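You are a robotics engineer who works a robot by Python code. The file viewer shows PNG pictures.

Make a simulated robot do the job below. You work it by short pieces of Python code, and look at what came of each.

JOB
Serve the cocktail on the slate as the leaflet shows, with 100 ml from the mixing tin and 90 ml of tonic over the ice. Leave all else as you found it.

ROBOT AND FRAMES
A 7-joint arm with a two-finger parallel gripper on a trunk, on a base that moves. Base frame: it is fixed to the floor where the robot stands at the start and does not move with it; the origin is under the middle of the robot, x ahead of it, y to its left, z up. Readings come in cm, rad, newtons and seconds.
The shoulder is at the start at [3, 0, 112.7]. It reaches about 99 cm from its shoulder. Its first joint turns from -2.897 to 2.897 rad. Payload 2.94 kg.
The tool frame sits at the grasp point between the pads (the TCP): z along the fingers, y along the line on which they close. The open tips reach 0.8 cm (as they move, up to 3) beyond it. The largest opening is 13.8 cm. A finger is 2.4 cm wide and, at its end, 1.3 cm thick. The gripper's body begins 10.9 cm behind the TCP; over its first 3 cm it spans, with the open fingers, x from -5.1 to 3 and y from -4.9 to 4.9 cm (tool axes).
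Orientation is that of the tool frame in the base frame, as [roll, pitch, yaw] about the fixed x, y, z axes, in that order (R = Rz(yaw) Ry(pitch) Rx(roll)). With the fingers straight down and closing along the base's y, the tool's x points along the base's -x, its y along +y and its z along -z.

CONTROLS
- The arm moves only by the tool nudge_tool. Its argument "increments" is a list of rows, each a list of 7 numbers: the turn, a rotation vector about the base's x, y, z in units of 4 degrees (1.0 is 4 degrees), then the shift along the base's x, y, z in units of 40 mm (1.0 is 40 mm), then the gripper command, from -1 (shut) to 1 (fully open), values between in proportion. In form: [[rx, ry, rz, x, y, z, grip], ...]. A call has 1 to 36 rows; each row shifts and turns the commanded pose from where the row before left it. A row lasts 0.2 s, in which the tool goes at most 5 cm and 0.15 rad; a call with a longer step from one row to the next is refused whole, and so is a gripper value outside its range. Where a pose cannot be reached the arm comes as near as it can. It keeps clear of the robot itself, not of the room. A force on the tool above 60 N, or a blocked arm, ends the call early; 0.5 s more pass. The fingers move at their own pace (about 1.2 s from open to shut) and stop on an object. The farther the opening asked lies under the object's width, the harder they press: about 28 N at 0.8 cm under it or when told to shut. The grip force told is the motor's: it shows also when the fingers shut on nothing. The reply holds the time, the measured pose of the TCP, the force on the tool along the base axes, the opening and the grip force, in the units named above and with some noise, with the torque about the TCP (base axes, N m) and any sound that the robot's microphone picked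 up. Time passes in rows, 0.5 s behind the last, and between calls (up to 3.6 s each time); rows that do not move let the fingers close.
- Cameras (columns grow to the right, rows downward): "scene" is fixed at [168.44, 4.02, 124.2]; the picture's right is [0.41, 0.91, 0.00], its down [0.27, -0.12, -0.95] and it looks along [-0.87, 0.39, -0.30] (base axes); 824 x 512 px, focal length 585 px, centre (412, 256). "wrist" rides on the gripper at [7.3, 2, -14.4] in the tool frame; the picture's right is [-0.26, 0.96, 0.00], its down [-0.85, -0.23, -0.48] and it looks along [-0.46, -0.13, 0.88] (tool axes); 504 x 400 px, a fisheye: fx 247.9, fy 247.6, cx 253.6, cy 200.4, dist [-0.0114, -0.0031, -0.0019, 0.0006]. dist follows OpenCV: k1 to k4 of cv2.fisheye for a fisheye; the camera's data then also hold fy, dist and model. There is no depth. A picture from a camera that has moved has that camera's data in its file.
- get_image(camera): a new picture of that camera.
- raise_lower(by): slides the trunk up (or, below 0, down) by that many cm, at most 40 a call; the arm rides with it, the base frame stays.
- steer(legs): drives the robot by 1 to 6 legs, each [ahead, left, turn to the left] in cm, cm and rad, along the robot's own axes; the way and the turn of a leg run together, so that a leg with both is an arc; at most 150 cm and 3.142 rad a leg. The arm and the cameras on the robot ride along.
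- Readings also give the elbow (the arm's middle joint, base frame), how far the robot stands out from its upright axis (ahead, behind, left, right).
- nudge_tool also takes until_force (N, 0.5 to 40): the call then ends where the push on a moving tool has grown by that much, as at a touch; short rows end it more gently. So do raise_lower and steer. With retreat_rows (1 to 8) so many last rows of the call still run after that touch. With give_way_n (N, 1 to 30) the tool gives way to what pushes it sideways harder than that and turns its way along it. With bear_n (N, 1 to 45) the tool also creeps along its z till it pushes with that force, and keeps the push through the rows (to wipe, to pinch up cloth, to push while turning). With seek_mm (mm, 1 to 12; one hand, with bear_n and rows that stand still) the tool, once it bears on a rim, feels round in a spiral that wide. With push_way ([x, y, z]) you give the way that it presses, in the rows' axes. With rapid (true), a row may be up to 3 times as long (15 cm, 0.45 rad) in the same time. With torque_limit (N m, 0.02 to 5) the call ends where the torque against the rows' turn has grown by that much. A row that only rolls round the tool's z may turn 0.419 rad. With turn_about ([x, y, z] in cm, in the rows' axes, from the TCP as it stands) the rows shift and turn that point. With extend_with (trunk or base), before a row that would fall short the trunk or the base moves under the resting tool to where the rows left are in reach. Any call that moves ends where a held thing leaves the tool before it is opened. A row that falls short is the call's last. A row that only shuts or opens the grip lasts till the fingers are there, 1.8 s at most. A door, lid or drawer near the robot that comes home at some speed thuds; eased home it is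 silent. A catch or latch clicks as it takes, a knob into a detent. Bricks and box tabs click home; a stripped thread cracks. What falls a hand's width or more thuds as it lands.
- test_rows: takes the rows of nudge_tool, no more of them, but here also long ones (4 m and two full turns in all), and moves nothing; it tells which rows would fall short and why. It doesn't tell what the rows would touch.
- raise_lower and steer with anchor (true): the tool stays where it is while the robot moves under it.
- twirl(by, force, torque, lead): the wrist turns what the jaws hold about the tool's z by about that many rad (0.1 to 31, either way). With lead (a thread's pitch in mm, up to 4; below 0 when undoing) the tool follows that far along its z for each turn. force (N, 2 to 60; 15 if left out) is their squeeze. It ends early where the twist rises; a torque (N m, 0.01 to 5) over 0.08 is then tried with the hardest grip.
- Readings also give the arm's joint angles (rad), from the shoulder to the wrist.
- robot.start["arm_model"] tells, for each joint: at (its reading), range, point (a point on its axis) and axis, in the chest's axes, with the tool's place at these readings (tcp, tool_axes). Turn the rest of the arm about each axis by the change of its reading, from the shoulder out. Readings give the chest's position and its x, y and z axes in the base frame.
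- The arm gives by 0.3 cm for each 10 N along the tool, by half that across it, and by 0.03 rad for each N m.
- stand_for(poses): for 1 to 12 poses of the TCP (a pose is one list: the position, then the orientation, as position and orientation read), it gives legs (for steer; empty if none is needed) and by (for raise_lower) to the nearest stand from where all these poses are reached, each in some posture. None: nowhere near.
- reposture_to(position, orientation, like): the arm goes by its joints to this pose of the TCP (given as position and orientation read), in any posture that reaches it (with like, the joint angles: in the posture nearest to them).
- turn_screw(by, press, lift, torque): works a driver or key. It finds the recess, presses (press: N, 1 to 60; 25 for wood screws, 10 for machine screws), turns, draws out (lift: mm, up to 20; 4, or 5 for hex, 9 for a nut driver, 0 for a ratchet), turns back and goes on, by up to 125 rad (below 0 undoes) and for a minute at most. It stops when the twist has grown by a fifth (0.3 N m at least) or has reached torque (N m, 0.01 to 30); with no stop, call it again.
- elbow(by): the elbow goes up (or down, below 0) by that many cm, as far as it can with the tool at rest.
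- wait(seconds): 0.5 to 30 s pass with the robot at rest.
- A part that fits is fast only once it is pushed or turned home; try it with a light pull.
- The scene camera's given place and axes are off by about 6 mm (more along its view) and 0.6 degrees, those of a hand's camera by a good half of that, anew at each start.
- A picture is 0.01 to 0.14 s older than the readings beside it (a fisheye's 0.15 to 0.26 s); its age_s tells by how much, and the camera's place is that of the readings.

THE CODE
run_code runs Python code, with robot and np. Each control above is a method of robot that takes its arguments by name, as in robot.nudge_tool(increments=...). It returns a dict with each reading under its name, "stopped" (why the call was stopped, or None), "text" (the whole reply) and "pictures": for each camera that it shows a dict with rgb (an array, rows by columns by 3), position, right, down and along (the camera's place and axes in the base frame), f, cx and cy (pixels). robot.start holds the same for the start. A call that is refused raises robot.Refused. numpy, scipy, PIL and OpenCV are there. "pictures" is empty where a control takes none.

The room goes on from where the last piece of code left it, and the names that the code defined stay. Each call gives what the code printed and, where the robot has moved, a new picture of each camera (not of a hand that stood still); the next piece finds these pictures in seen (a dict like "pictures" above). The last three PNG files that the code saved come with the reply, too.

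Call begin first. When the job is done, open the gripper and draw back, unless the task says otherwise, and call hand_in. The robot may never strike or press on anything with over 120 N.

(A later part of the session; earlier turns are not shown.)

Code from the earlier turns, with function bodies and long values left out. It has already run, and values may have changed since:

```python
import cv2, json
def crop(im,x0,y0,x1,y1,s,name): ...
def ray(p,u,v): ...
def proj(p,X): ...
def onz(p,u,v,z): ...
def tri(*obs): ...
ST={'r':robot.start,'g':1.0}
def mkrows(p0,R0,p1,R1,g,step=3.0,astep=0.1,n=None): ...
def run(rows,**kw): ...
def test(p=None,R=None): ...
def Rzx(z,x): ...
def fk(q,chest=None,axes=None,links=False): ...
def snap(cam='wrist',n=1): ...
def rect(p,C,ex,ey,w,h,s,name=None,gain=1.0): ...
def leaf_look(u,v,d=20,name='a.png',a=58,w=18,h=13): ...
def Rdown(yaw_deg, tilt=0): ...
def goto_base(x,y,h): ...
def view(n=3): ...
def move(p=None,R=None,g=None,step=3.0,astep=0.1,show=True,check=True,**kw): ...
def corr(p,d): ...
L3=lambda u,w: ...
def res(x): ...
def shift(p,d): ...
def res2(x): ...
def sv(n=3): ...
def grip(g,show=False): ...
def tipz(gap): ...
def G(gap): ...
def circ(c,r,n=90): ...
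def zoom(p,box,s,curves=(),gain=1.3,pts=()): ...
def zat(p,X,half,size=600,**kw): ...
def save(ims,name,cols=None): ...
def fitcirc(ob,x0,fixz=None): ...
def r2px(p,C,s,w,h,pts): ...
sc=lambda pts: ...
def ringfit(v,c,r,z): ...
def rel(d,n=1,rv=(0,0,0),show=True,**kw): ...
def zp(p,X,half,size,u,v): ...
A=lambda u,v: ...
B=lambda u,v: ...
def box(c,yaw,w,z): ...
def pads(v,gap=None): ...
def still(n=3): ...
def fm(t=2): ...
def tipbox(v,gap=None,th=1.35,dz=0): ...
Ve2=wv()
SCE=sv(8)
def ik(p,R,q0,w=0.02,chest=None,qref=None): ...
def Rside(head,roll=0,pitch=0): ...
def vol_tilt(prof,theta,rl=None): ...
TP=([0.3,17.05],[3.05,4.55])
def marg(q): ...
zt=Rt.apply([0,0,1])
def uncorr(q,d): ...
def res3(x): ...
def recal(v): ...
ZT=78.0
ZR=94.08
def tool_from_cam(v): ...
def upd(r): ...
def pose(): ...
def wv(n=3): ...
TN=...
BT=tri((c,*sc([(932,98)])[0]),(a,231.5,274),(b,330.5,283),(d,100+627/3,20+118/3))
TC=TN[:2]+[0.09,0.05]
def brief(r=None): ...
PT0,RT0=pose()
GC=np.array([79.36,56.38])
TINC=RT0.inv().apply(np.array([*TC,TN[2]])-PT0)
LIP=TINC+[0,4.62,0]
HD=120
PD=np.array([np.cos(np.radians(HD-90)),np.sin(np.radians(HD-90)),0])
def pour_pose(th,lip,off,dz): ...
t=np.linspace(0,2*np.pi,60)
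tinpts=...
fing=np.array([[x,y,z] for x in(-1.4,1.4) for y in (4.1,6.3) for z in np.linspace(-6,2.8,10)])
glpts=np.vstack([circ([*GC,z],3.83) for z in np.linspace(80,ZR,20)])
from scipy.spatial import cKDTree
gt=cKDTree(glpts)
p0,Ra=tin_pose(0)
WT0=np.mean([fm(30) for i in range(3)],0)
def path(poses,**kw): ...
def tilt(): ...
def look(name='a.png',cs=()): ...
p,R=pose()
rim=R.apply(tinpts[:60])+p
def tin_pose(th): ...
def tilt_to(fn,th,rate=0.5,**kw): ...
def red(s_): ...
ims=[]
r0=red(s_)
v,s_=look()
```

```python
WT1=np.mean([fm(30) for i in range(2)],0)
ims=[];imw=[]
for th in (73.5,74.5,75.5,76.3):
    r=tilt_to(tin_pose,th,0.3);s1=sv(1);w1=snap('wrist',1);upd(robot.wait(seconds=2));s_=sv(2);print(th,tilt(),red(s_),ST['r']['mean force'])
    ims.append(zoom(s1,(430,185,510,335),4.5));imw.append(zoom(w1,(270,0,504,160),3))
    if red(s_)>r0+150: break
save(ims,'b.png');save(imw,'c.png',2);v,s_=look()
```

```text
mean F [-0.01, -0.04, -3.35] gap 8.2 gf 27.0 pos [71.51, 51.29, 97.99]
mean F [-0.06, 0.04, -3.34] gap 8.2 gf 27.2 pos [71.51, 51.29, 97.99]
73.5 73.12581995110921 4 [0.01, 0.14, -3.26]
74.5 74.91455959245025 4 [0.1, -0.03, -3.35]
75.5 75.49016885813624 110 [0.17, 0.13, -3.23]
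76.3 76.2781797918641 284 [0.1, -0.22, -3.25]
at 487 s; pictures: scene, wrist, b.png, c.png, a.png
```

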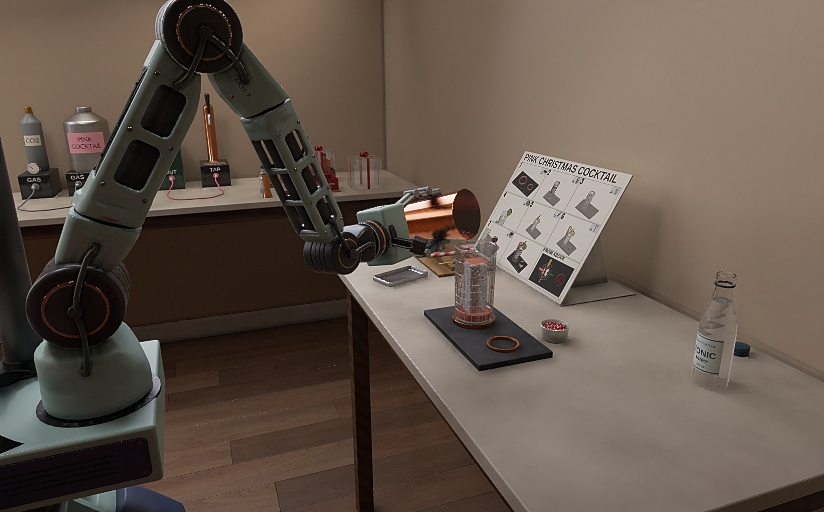

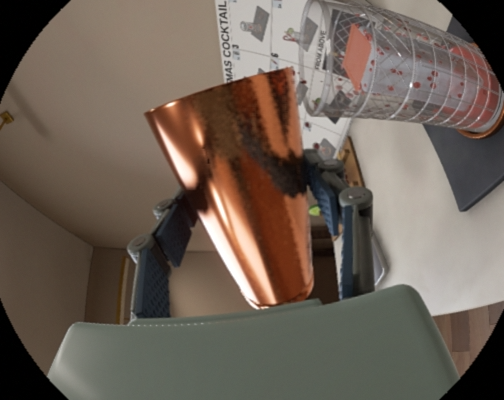

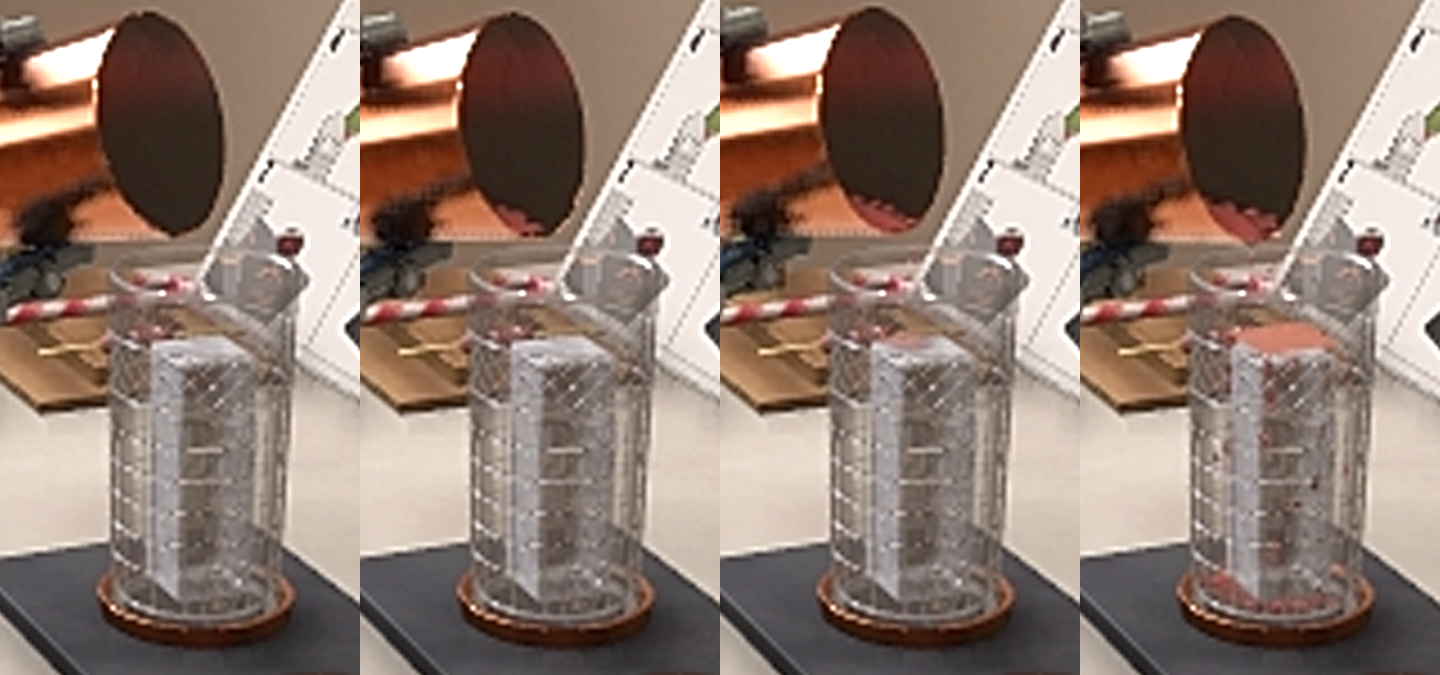

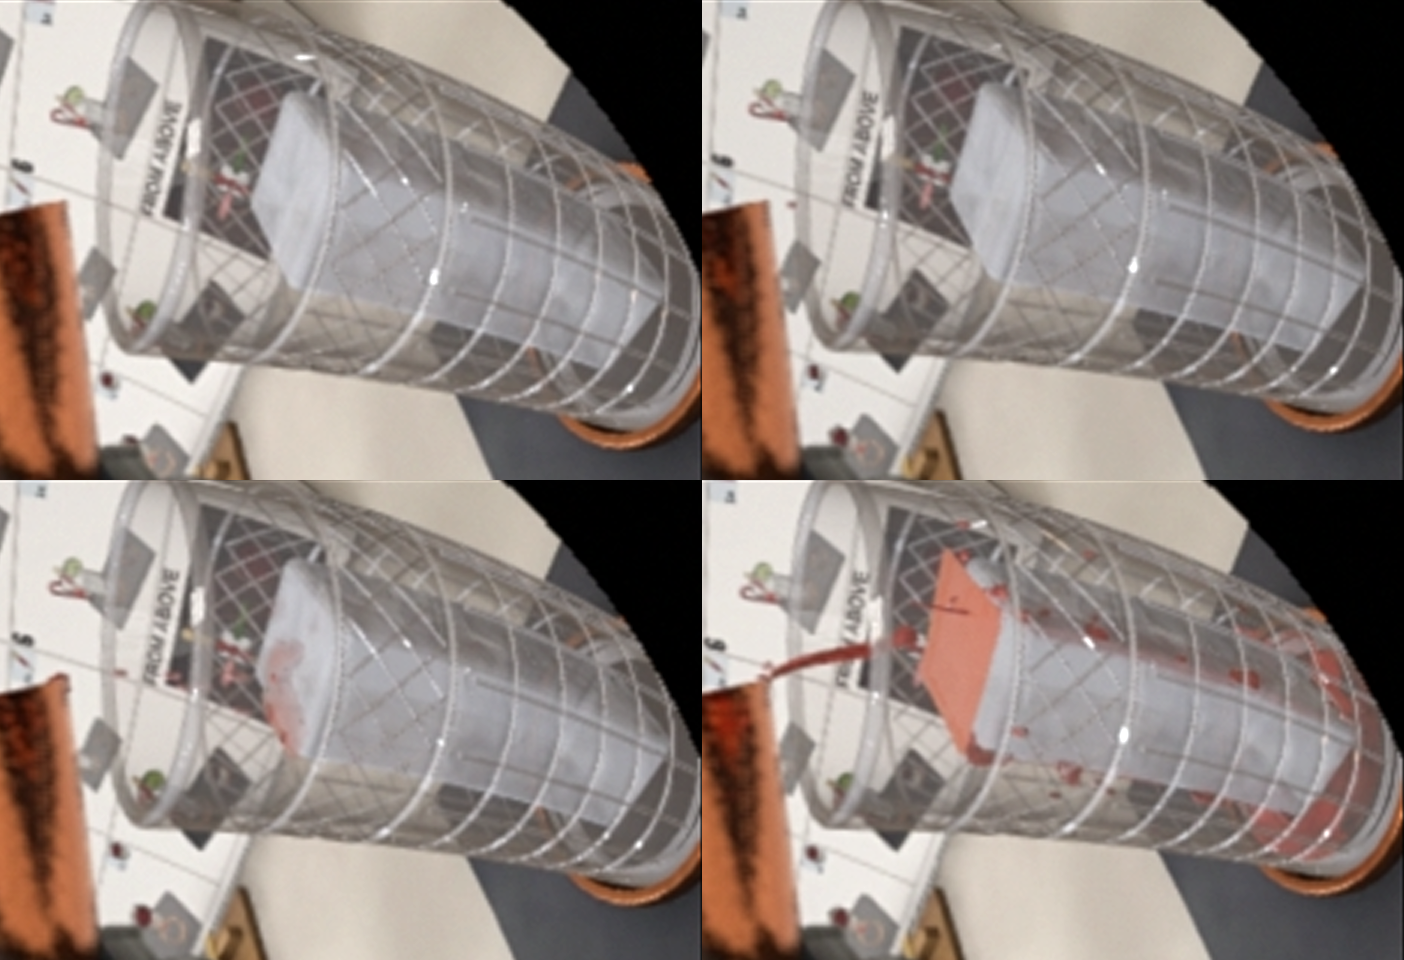

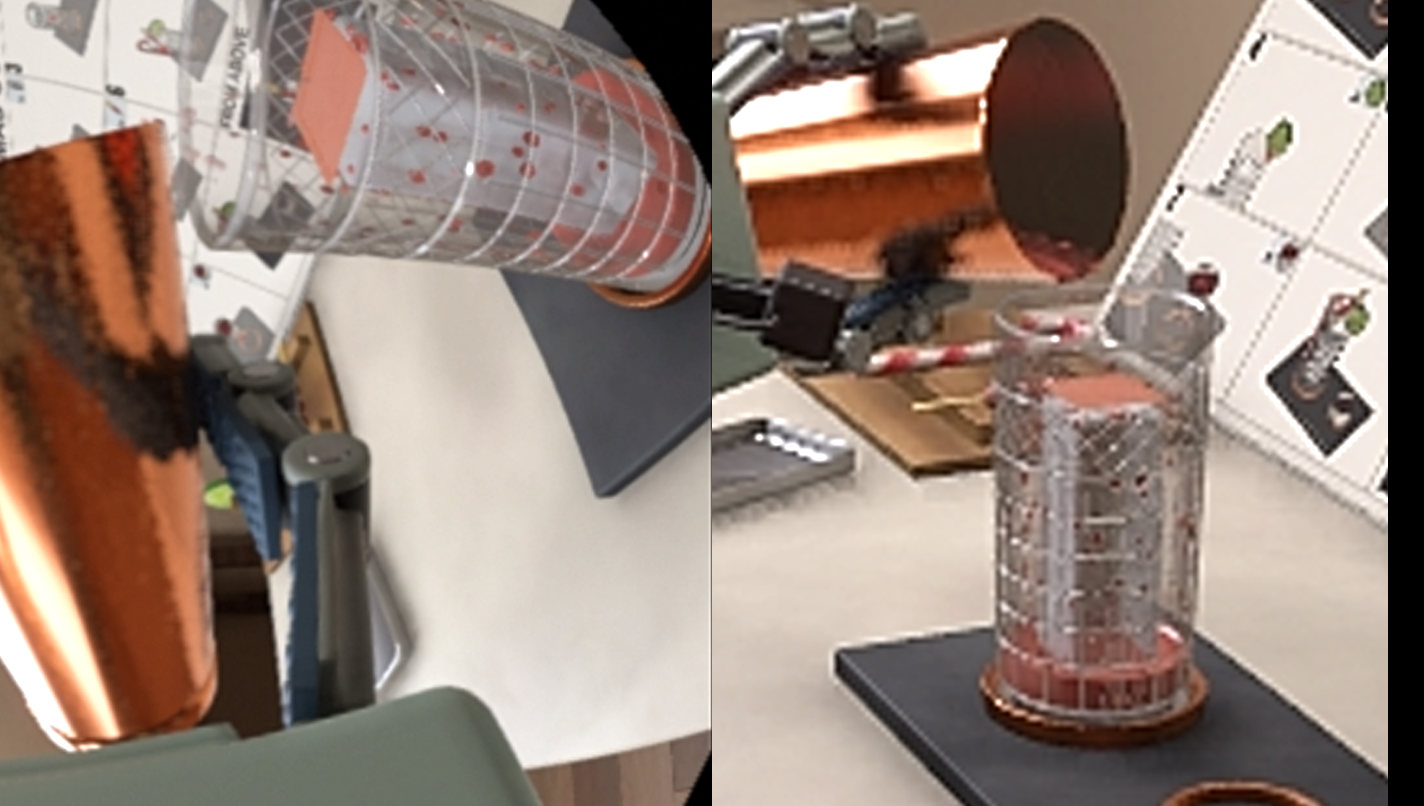

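```python
WB=-3.37;LOG=[]
def weigh(t=30,n=1,settle=6):
    upd(robot.wait(seconds=settle));f=np.mean([upd(robot.wait(seconds=t))['mean force'][2] for i in range(n)]);ml=(f-WB)/0.00981
    print('tilt %.2f F %.3f poured %.1f  model rest %.1f'%(tilt(),f,ml,vol_tilt(TP,tilt())));LOG.append((tilt(),ml));return ml
def levelimg(s_):
    o=rect(s_,[*GC,87],[0.507,0.862,0],[0,0,1],10,17,40,gain=1.4);return o
weigh(20);LV=[sv(4)]
tilt_to(tin_pose,77.4,0.1);tilt_to(tin_pose,78.5,0.1);w1=snap('wrist',1);weigh(20);LV.append(sv(4))
save([zoom(w1,(270,0,504,160),4)],'c.png');v,s_=look()
```

```text
tilt 76.28 F -3.090 poured 28.5  model rest 89.6
tilt 78.83 F -2.800 poured 58.1  model rest 53.8
at 551 s; pictures: scene, wrist, c.png, a.png
```

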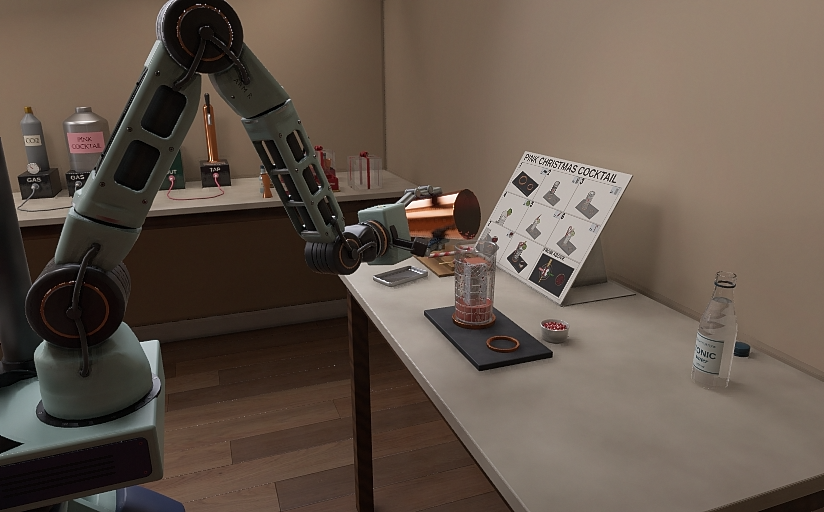

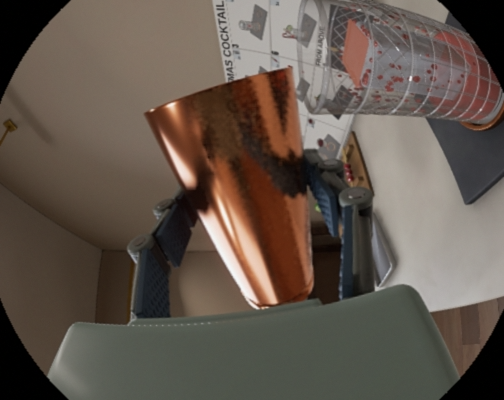

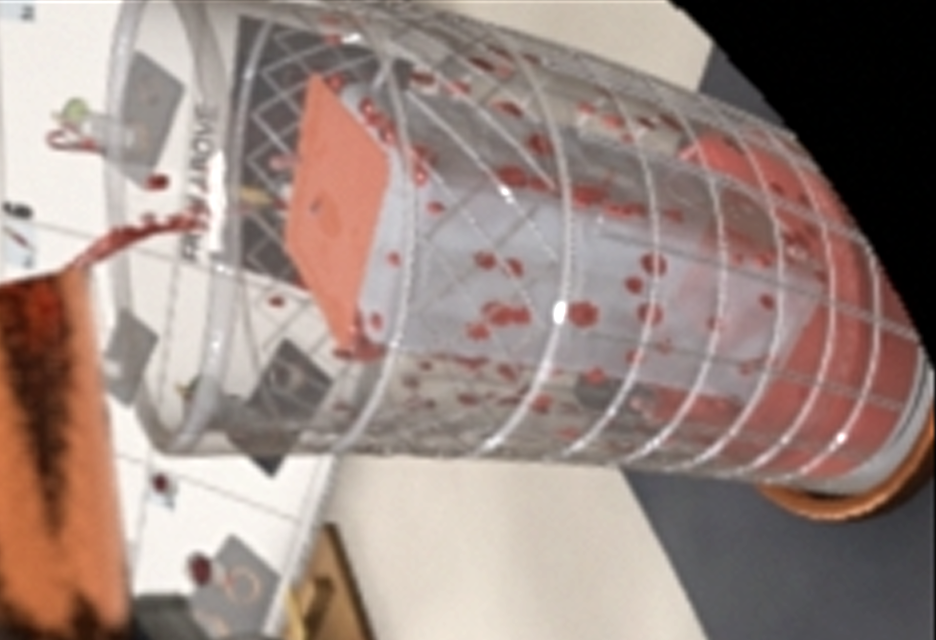

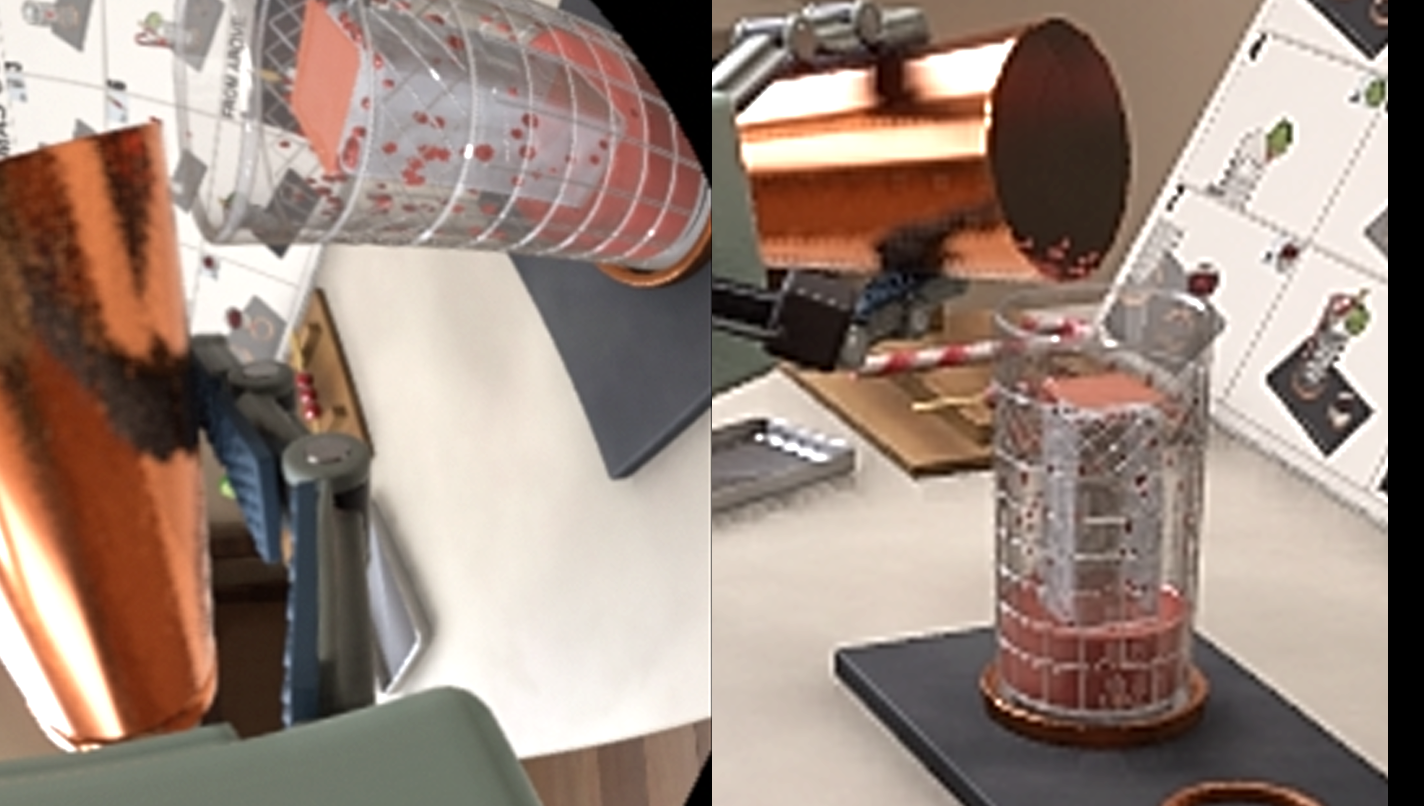

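```python
tilt_to(tin_pose,79.9,0.1);tilt_to(tin_pose,80.9,0.1);weigh(30,2);LV.append(sv(4))
v,s_=look()
def lvl(s_):
    ims=rect(s_,[*GC,87],[0.507,0.862,0],[0,0,1],9,17,40,gain=1.4);return ims
def lvlzoom(s_,zs,rr=3.35):
    return zoom(s_,(450,235,500,332),8,[circ([*GC,z],rr,50) for z in zs],gain=1.4)
save([lvlzoom(s_,[80,82,84,86]) for s_ in [recal(SCE)]+LV],'b.png')
```

```text
tilt 80.72 F -2.515 poured 87.2  model rest 31.1
at 623 s; pictures: scene, wrist, a.png, b.png
```

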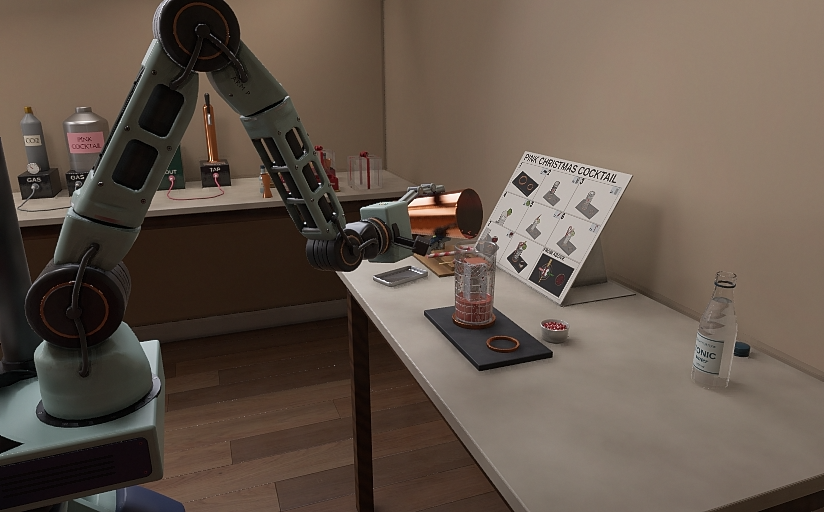

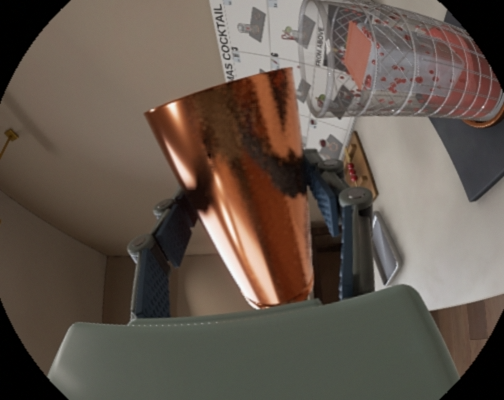

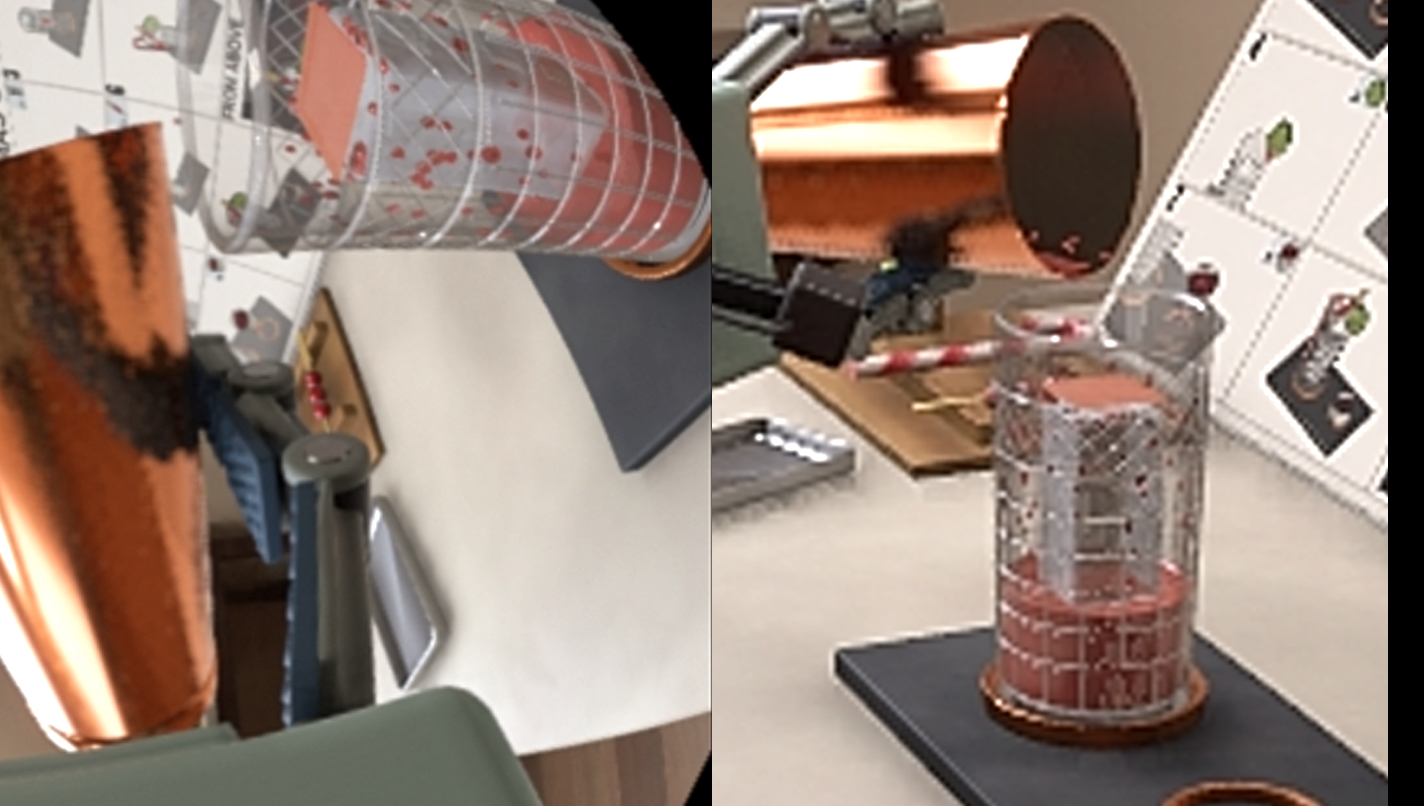

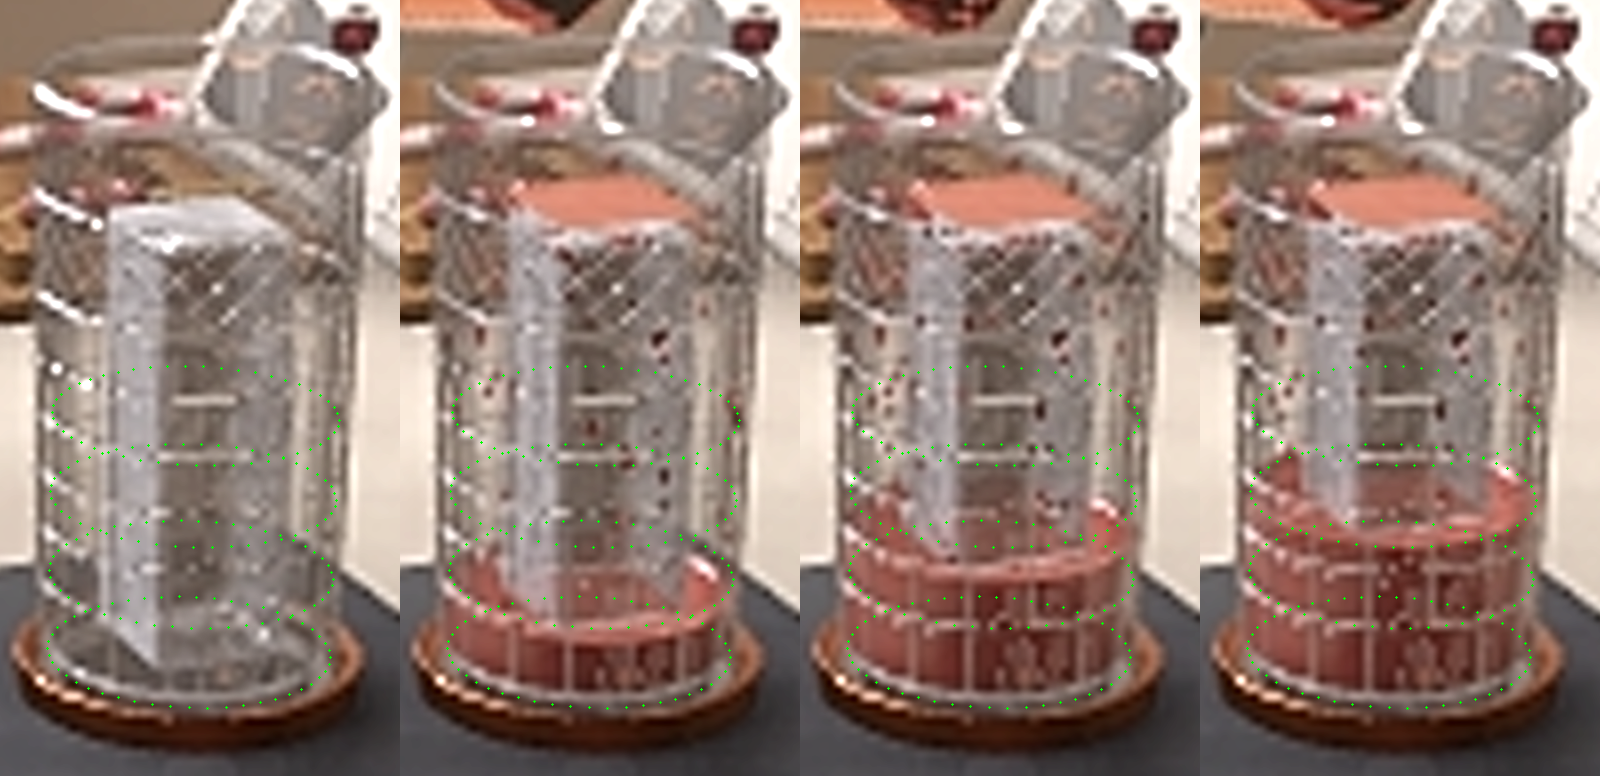

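```python
def roll_by(deg,lip,n=8):
    p,R=pose();ax=R.apply([0,0,1])
    r=run([[*(ax*deg/n/4),0,0,0,ST['g']]]*n,turn_about=[float(x) for x in R.apply(lip)]);print('tilt',tilt());return r
roll_by(0.9,LIP,8)
weigh(30,2,8);LV.append(sv(4))
save([lvlzoom(s_,[80.4,84,85]) for s_ in LV[-3:]],'b.png')
```

```text
tilt 82.04466130591926
tilt 82.03 F -2.340 poured 105.0  model rest 17.8
at 693 s; pictures: scene, wrist, b.png
```

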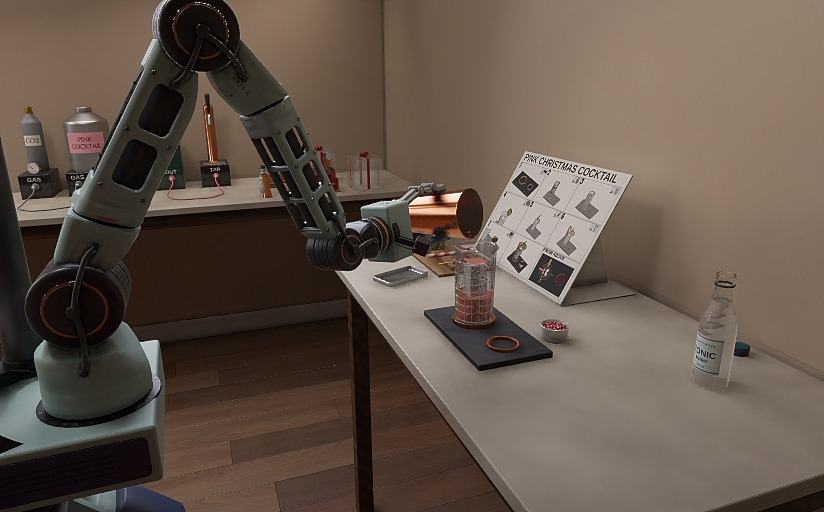

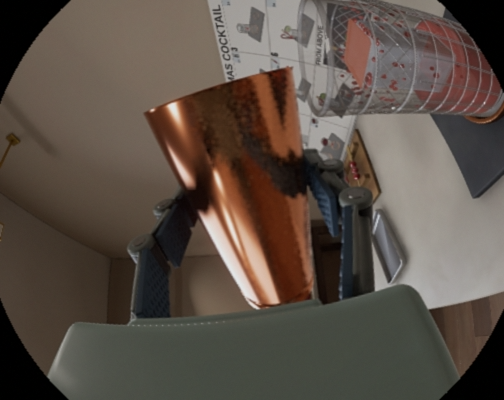

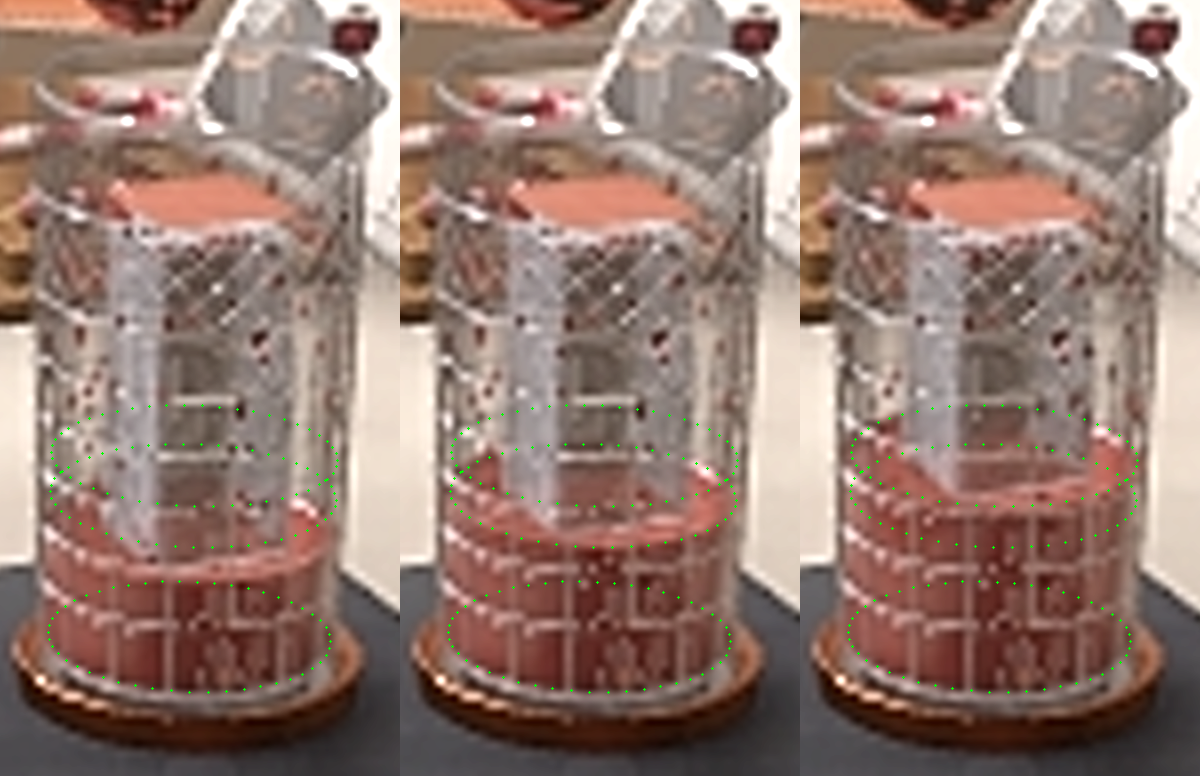

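```python
tilt_to(tin_pose,66,1.0);upd(robot.wait(seconds=2))
tilt_to(tin_pose,1.0,2.0)
WT2=np.mean([fm(30) for i in range(3)],0);print('poured',(WT2[2]-WB)/0.00981)
p,R=pose()
move([p[0],p[1],107],Rside(120),step=1.5,show=False)
move([86,48,107],Rside(112),step=2,show=False)
move([103,56,107],RT0,step=2,show=False)
move(PT0+[0,0,1.2],RT0,step=1.5)
rel([0,0,-1.6],12,until_force=2.5);fm(2)
```

```text
mean F [0.01, -0.01, -2.34] gap 8.14 gf 26.4 pos [68.7, 49.51, 96.27]
mean F [-0.01, -0.04, -2.29] gap 8.14 gf 27.1 pos [68.7, 49.51, 96.27]
mean F [0.02, 0.04, -2.35] gap 8.14 gf 26.6 pos [68.7, 49.51, 96.27]
poured 106.35406048250087
t 805.7 pos [103.97  60.33  89.45] F [0.2, 1.1, -1.3] T [-0.07, 0.0, 0.02] gap 8.14 gf 26.8 stopped None q [0.182, 0.827, -0.316, 1.944, -0.616, -1.375, -2.721]
t 808.8 pos [104.15  60.24  87.96] F [0.5, -0.8, -0.4] T [0.05, 0.01, 0.03] gap 8.14 gf 26.5 stopped stopped in row 12: the force on the tool changed by as much as was asked; the commanded pose now lies on the row's line, as far along as the tool got q [0.185, 0.862, -0.312, 1.936, -0.604, -1.396, -2.735]
mean F [-0.67, -0.6, -0.2] gap 8.14 gf 26.1 pos [103.8, 60.18, 88.04]
at 811 s; pictures: scene, wrist
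```

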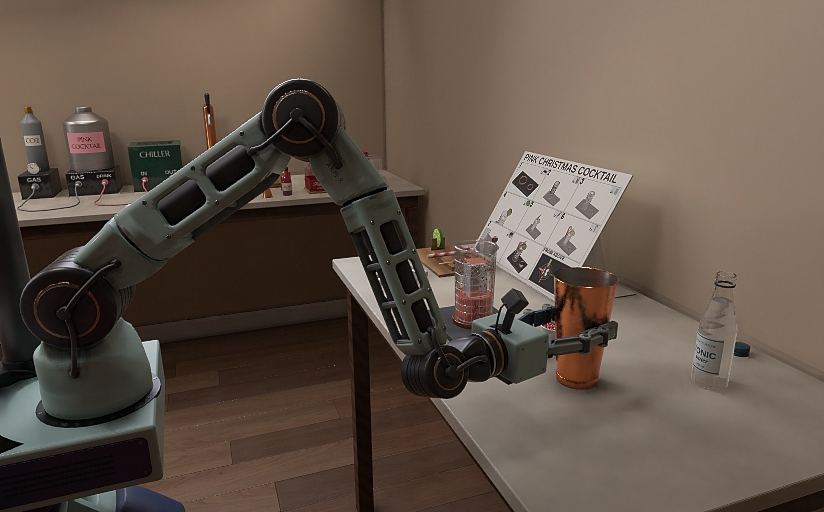

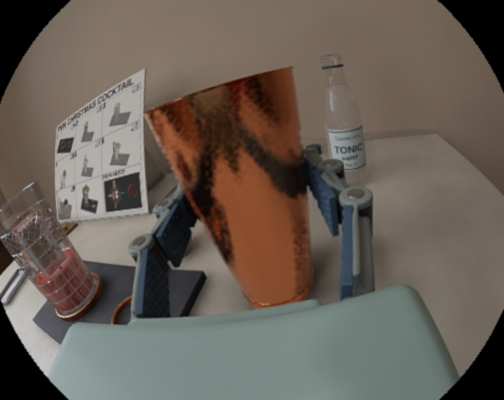

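```python
grip(G(9));grip(G(11.5))
p,R=pose();move(p-zt*10,R,step=1.5,show=False)
BC=BT[0][:2]+[0.09,0.05];Rb=Rside(106);zb=Rb.apply([0,0,1]);PB=np.array([*BC,85.8])-zb*0.9
move([119,53,88],Rb,g=G(9),step=2,show=False)
move(PB-zb*9,Rb,step=2)
Vb1=wv();SCb=sv(4)
cs=[circ([*BC,95.7],1.3,40),circ([*BC,ZT],2.65)]
Lr=Rb.apply([0,1,0]);o=rect(Vb1,[*BC,87],Lr,[0,0,1],10,21,45,gain=1.3)
for z in range(78,98): cv2.line(o,(0,int((97.5-z)*45)),(15 if z%5 else 40,int((97.5-z)*45)),(0,0,255),1)
cv2.line(o,(225,0),(225,945),(0,255,0),1)
o2=rect(SCb,[*BC,87],[0.805,0.593,0],[0,0,1],10,21,45,gain=1.3);cv2.line(o2,(225,0),(225,945),(0,255,0),1)
save([o,o2],'a.png')
```

```text
t 818.6 pos [115.86  69.59  85.95] F [-0.8, 0.6, 0.6] T [0.03, -0.02, 0.0] gap 8.95 gf 0.1 stopped None q [0.363, 1.204, -0.38, 1.216, -0.798, -1.297, -2.377]
at 819 s; pictures: scene, wrist, a.png
```

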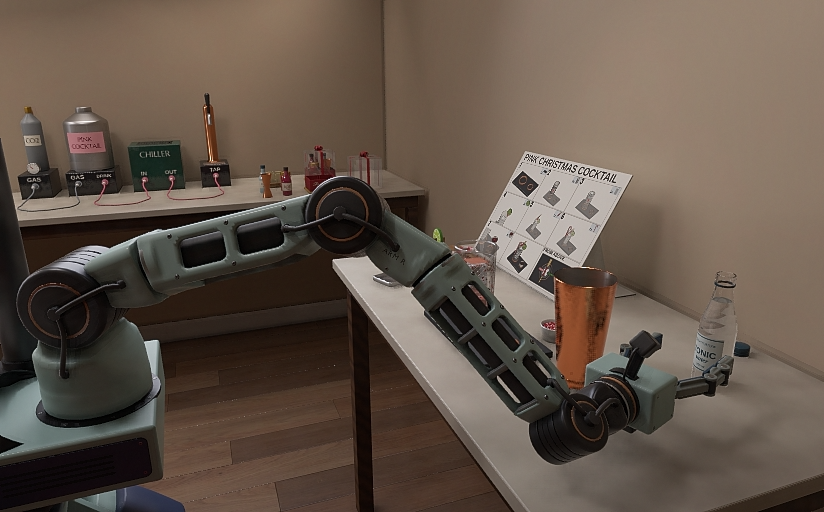

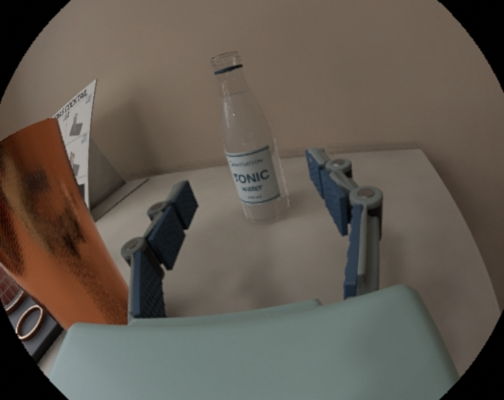

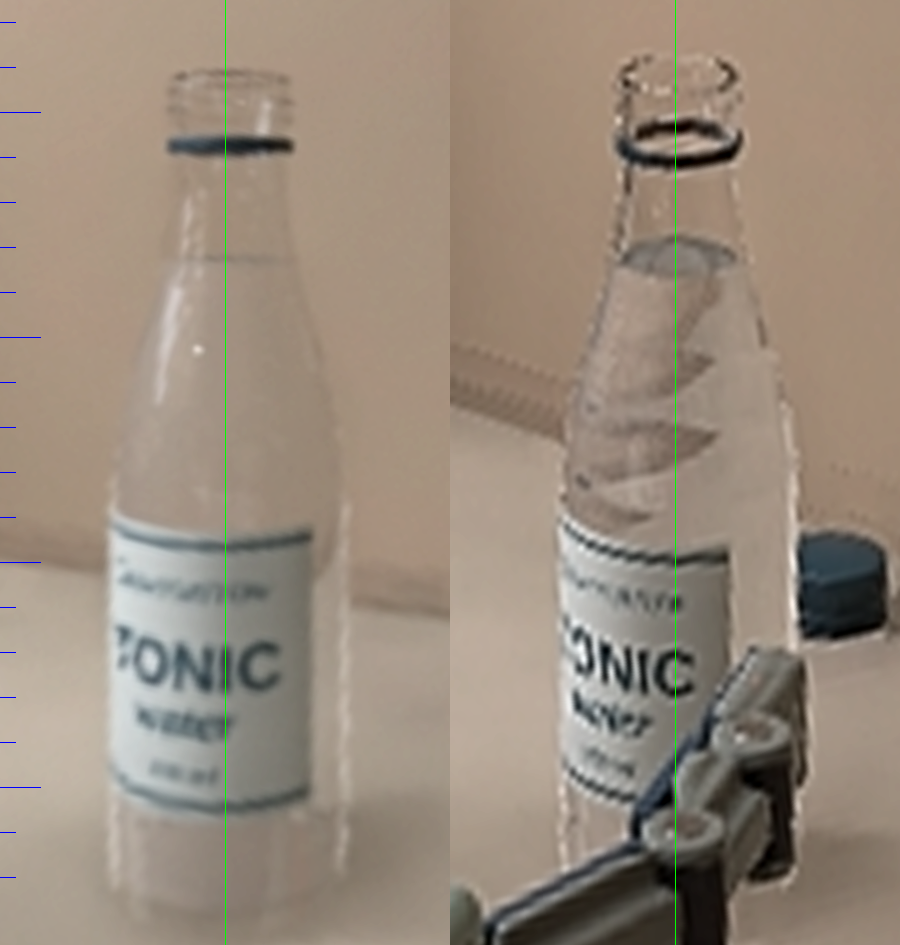

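```python
BC=BC+Lr[:2]*0.12;PB=np.array([*BC,85.5])-zb*0.9
BP=(np.array([78.5,86.5,88,90,91.7,93.5,95.8])-78,np.array([2.68,2.68,2.5,2.1,1.6,1.3,1.3])-0.29)
z=np.linspace(0.5,13.7,300);print('full',np.trapezoid(np.pi*np.interp(z,*BP)**2,z))
for th in range(55,98,3): print(th,round(vol_tilt(BP,th),1),end='; ')
move(PB,Rb,step=1.2)
if np.linalg.norm(pose()[0]-PB)>0.2: move(PB,Rb)
grip(G(6.1));r=grip(G(4.3));print(r['finger_gap'],r['gripper_force']);fm(1)
r=still(1);print(r['finger_gap'],r['gripper_force']);r=still(5);print(r['finger_gap'],r['gripper_force'])
Vu=wv(2);PB0,RB0=pose()
rel([0,0,0.7],4);fm(2)
Vv=wv(2)
BTOP=RB0.inv().apply(np.array([*BC,95.8])-PB0);print(BTOP)
mouth=np.c_[np.full(60,BTOP[0]),BTOP[1]+1.3*np.cos(t),BTOP[2]+1.3*np.sin(t)]
save([zoom(v,(120,0,400,320),3,[v['tR'].apply(mouth)+v['tp']]) for v in (Vu,Vv)],'a.png')
```

```text
full 207.07840918745566
55 217.4; 58 216.8; 61 216.0; 64 214.7; 67 212.3; 70 207.9; 73 200.2; 76 187.8; 79 167.1; 82 136.6; 85 102.5; 88 68.3; 91 36.9; 94 11.9; 97 1.1; t 821.2 pos [113.39  78.34  85.45] F [0.8, 0.4, -0.4] T [-0.01, 0.03, -0.02] gap 8.95 gf 0.1 stopped None q [0.337, 1.391, -0.367, 0.78, -0.798, -1.059, -2.204]
4.87 16.3
mean F [-0.32, 0.1, 0.11] gap 4.87 gf 16.7 pos [113.21, 78.21, 85.34]
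4.87 16.1
4.87 16.6
t 827.7 pos [113.38  78.35  86.22] F [-0.8, -0.4, -3.9] T [-0.05, -0.02, 0.0] gap 4.87 gf 16.3 stopped None q [0.333, 1.374, -0.372, 0.796, -0.801, -1.061, -2.201]
mean F [0.03, -0.17, -3.59] gap 4.87 gf 16.5 pos [113.25, 78.13, 86.12]
[10.357  0.116  0.862]
at 830 s; pictures: scene, wrist, a.png
```

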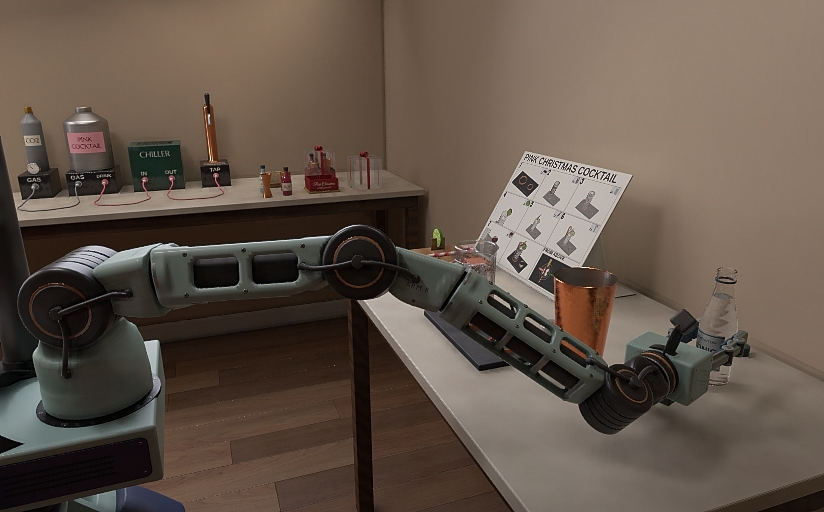

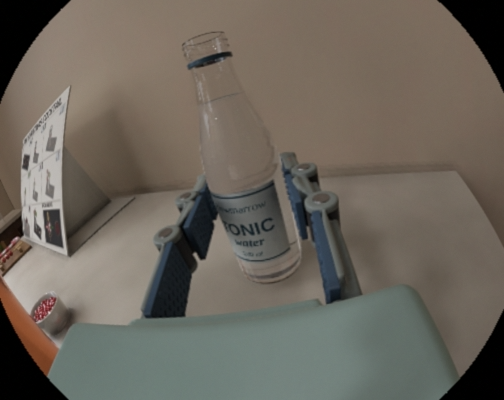

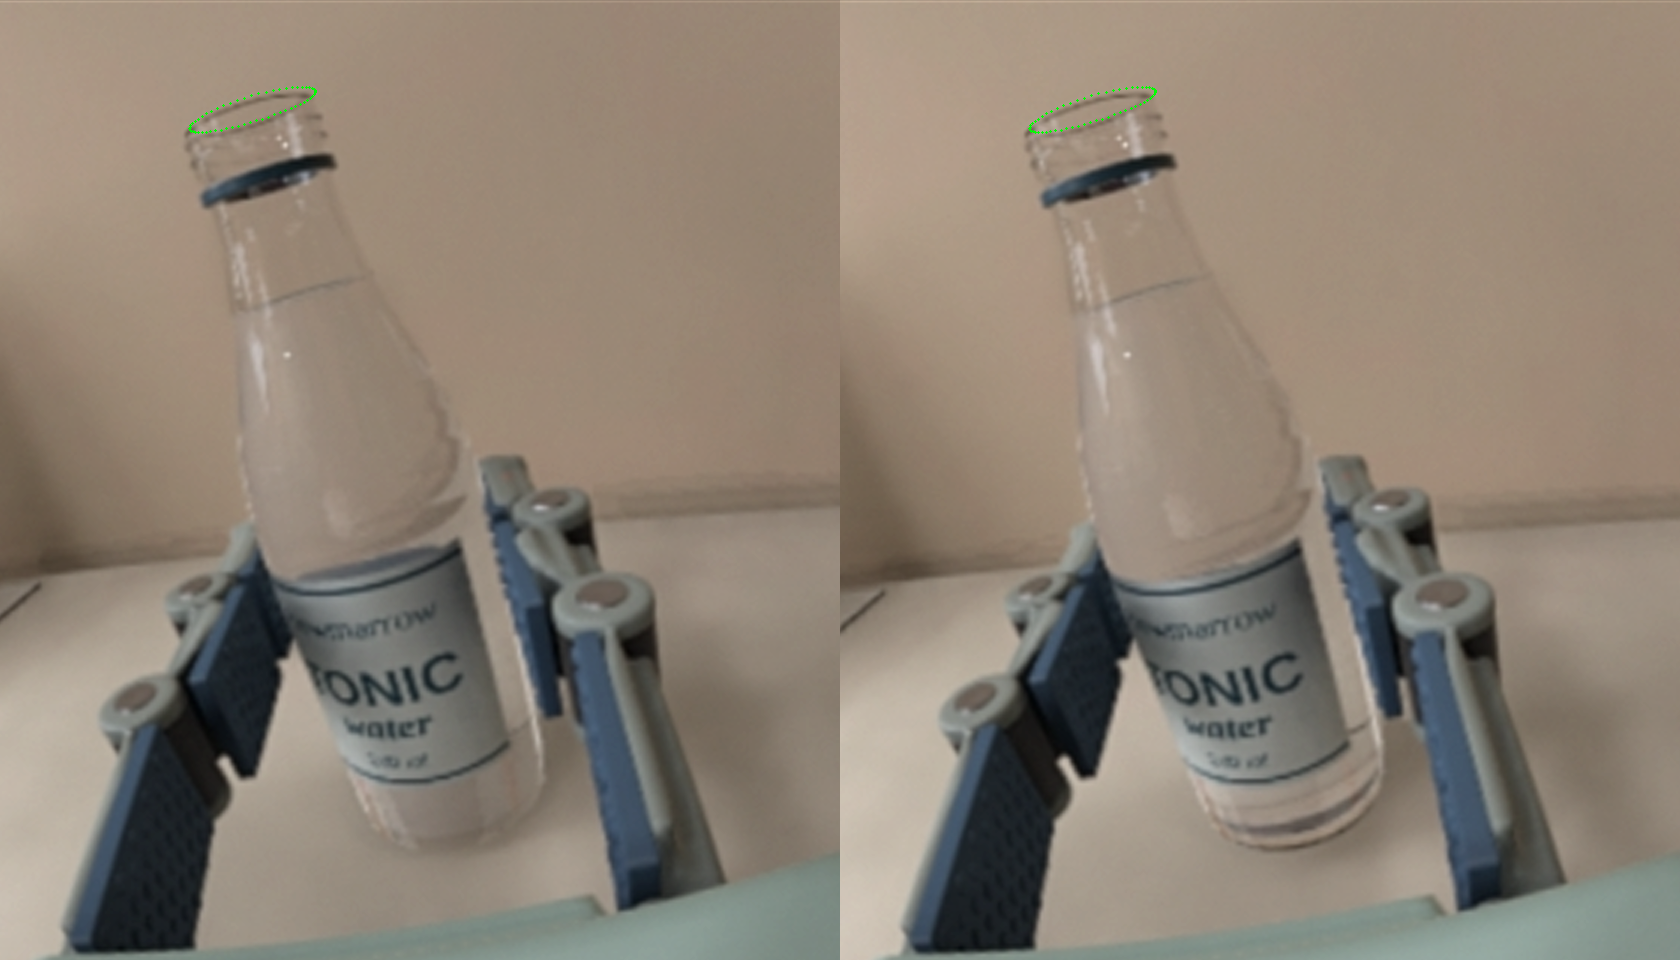

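```python
rel([0,0,-0.7],5,show=False);fm(1)
r=grip(G(3.5));print(r['finger_gap'],r['gripper_force']);r=still(5);print(r['finger_gap'],r['gripper_force'])
PB0,RB0=pose()
rel([0,0,0.8],4,show=False);f=fm(2);assert f[2]<-3
Vv=wv(2)
BTOP=np.array([10.33,0.0,0.86])
mouth=np.c_[np.full(60,BTOP[0]),BTOP[1]+1.3*np.cos(t),BTOP[2]+1.3*np.sin(t)]
BL=BTOP+[0,1.2,0]
def bot_pose(th): return pour_pose(th,BL,np.interp(th,[0,45,60,66],[8,3.5,1.6,1.3]),np.interp(th,[0,45,60,70,80],[10,4.5,2.4,1.7,1.1]))
botpts=np.vstack([np.c_[np.full(60,BTOP[0]-17.8+h),BTOP[1]+(np.interp(h,*BP)+.33)*np.cos(t),BTOP[2]+(np.interp(h,*BP)+.33)*np.sin(t)] for h in np.linspace(0,17.8,40)])
fing=np.array([[x,y,z] for x in(-1.4,1.4) for y in (2.5,4.7) for z in np.linspace(-6,3,10)])
for th in (0,20,35,45,55,60,66,70,76,80,86):
    p,R=bot_pose(th);W=R.apply(botpts)+p;print(th,p.round(1),'bot',gt.query(W)[0].min().round(2),'finger',gt.query(R.apply(fing)+p)[0].min().round(2),'low',W[:,2].min().round(1))
move(PB0+[0,0,5],RB0,step=1.0,show=False)
move([114,72,106],RB0,step=1.5,show=False)
move([104,54,106],RB0,step=1.5,show=False)
move([86,46,106],Rside(114),step=1.5,show=False)
p0,Ra=bot_pose(3)
move([p0[0],p0[1],106],Ra,step=1.5,show=False)
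move(p0,Ra,step=1.2)
WB0=np.mean([fm(30) for i in range(4)],0);print(WB0)
v=wv(2);save([zoom(v,(120,0,400,320),3,[v['tR'].apply(mouth)+v['tp']]) for v in (Vv,v)],'a.png')
```

```text
mean F [0.32, -0.04, -3.16] gap 4.87 gf 16.9 pos [113.13, 78.21, 85.37]
4.87 27.7
4.87 26.5
mean F [-0.13, -0.03, -3.72] gap 4.87 gf 27.2 pos [113.17, 78.16, 86.14]
0 [71.9 51.1 93.8] bot 2.55 finger 0.64 low 86.3
20 [70.6 50.4 92.3] bot 3.41 finger 1.85 low 84.4
35 [70. 50. 92.] bot 3.11 finger 2.83 low 84.3
45 [69.8 49.9 92.1] bot 2.51 finger 3.41 low 84.9
55 [70.  50.  92.2] bot 1.28 finger 3.62 low 85.7
60 [70.2 50.1 92.4] bot 0.62 finger 3.66 low 86.3
66 [70.2 50.1 93. ] bot 0.45 finger 4.12 low 87.4
70 [70.  50.  93.4] bot 0.43 finger 4.57 low 88.3
76 [69.8 49.9 94.1] bot 0.47 finger 5.19 low 89.6
80 [69.8 49.8 94.6] bot 0.42 finger 5.56 low 90.6
86 [69.8 49.8 95.7] bot 0.7 finger 6.03 low 92.4
t 854.0 pos [71.76 51.13 93.38] F [0.2, -0.4, -3.2] T [-0.05, -0.02, 0.03] gap 4.87 gf 27.4 stopped None q [-0.26, 0.555, -0.155, 2.335, -0.449, -1.37, -2.908]
mean F [-0.06, 0.02, -3.65] gap 4.87 gf 27.3 pos [71.56, 50.96, 93.36]
mean F [-0.01, -0.01, -3.68] gap 4.87 gf 26.8 pos [71.56, 50.96, 93.36]
mean F [0.01, 0.02, -3.73] gap 4.87 gf 28.0 pos [71.56, 50.96, 93.36]
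mean F [-0.02, 0.03, -3.69] gap 4.87 gf 27.8 pos [71.56, 50.96, 93.36]
[-0.02   0.015 -3.688]
at 974 s; pictures: scene, wrist, a.png
```

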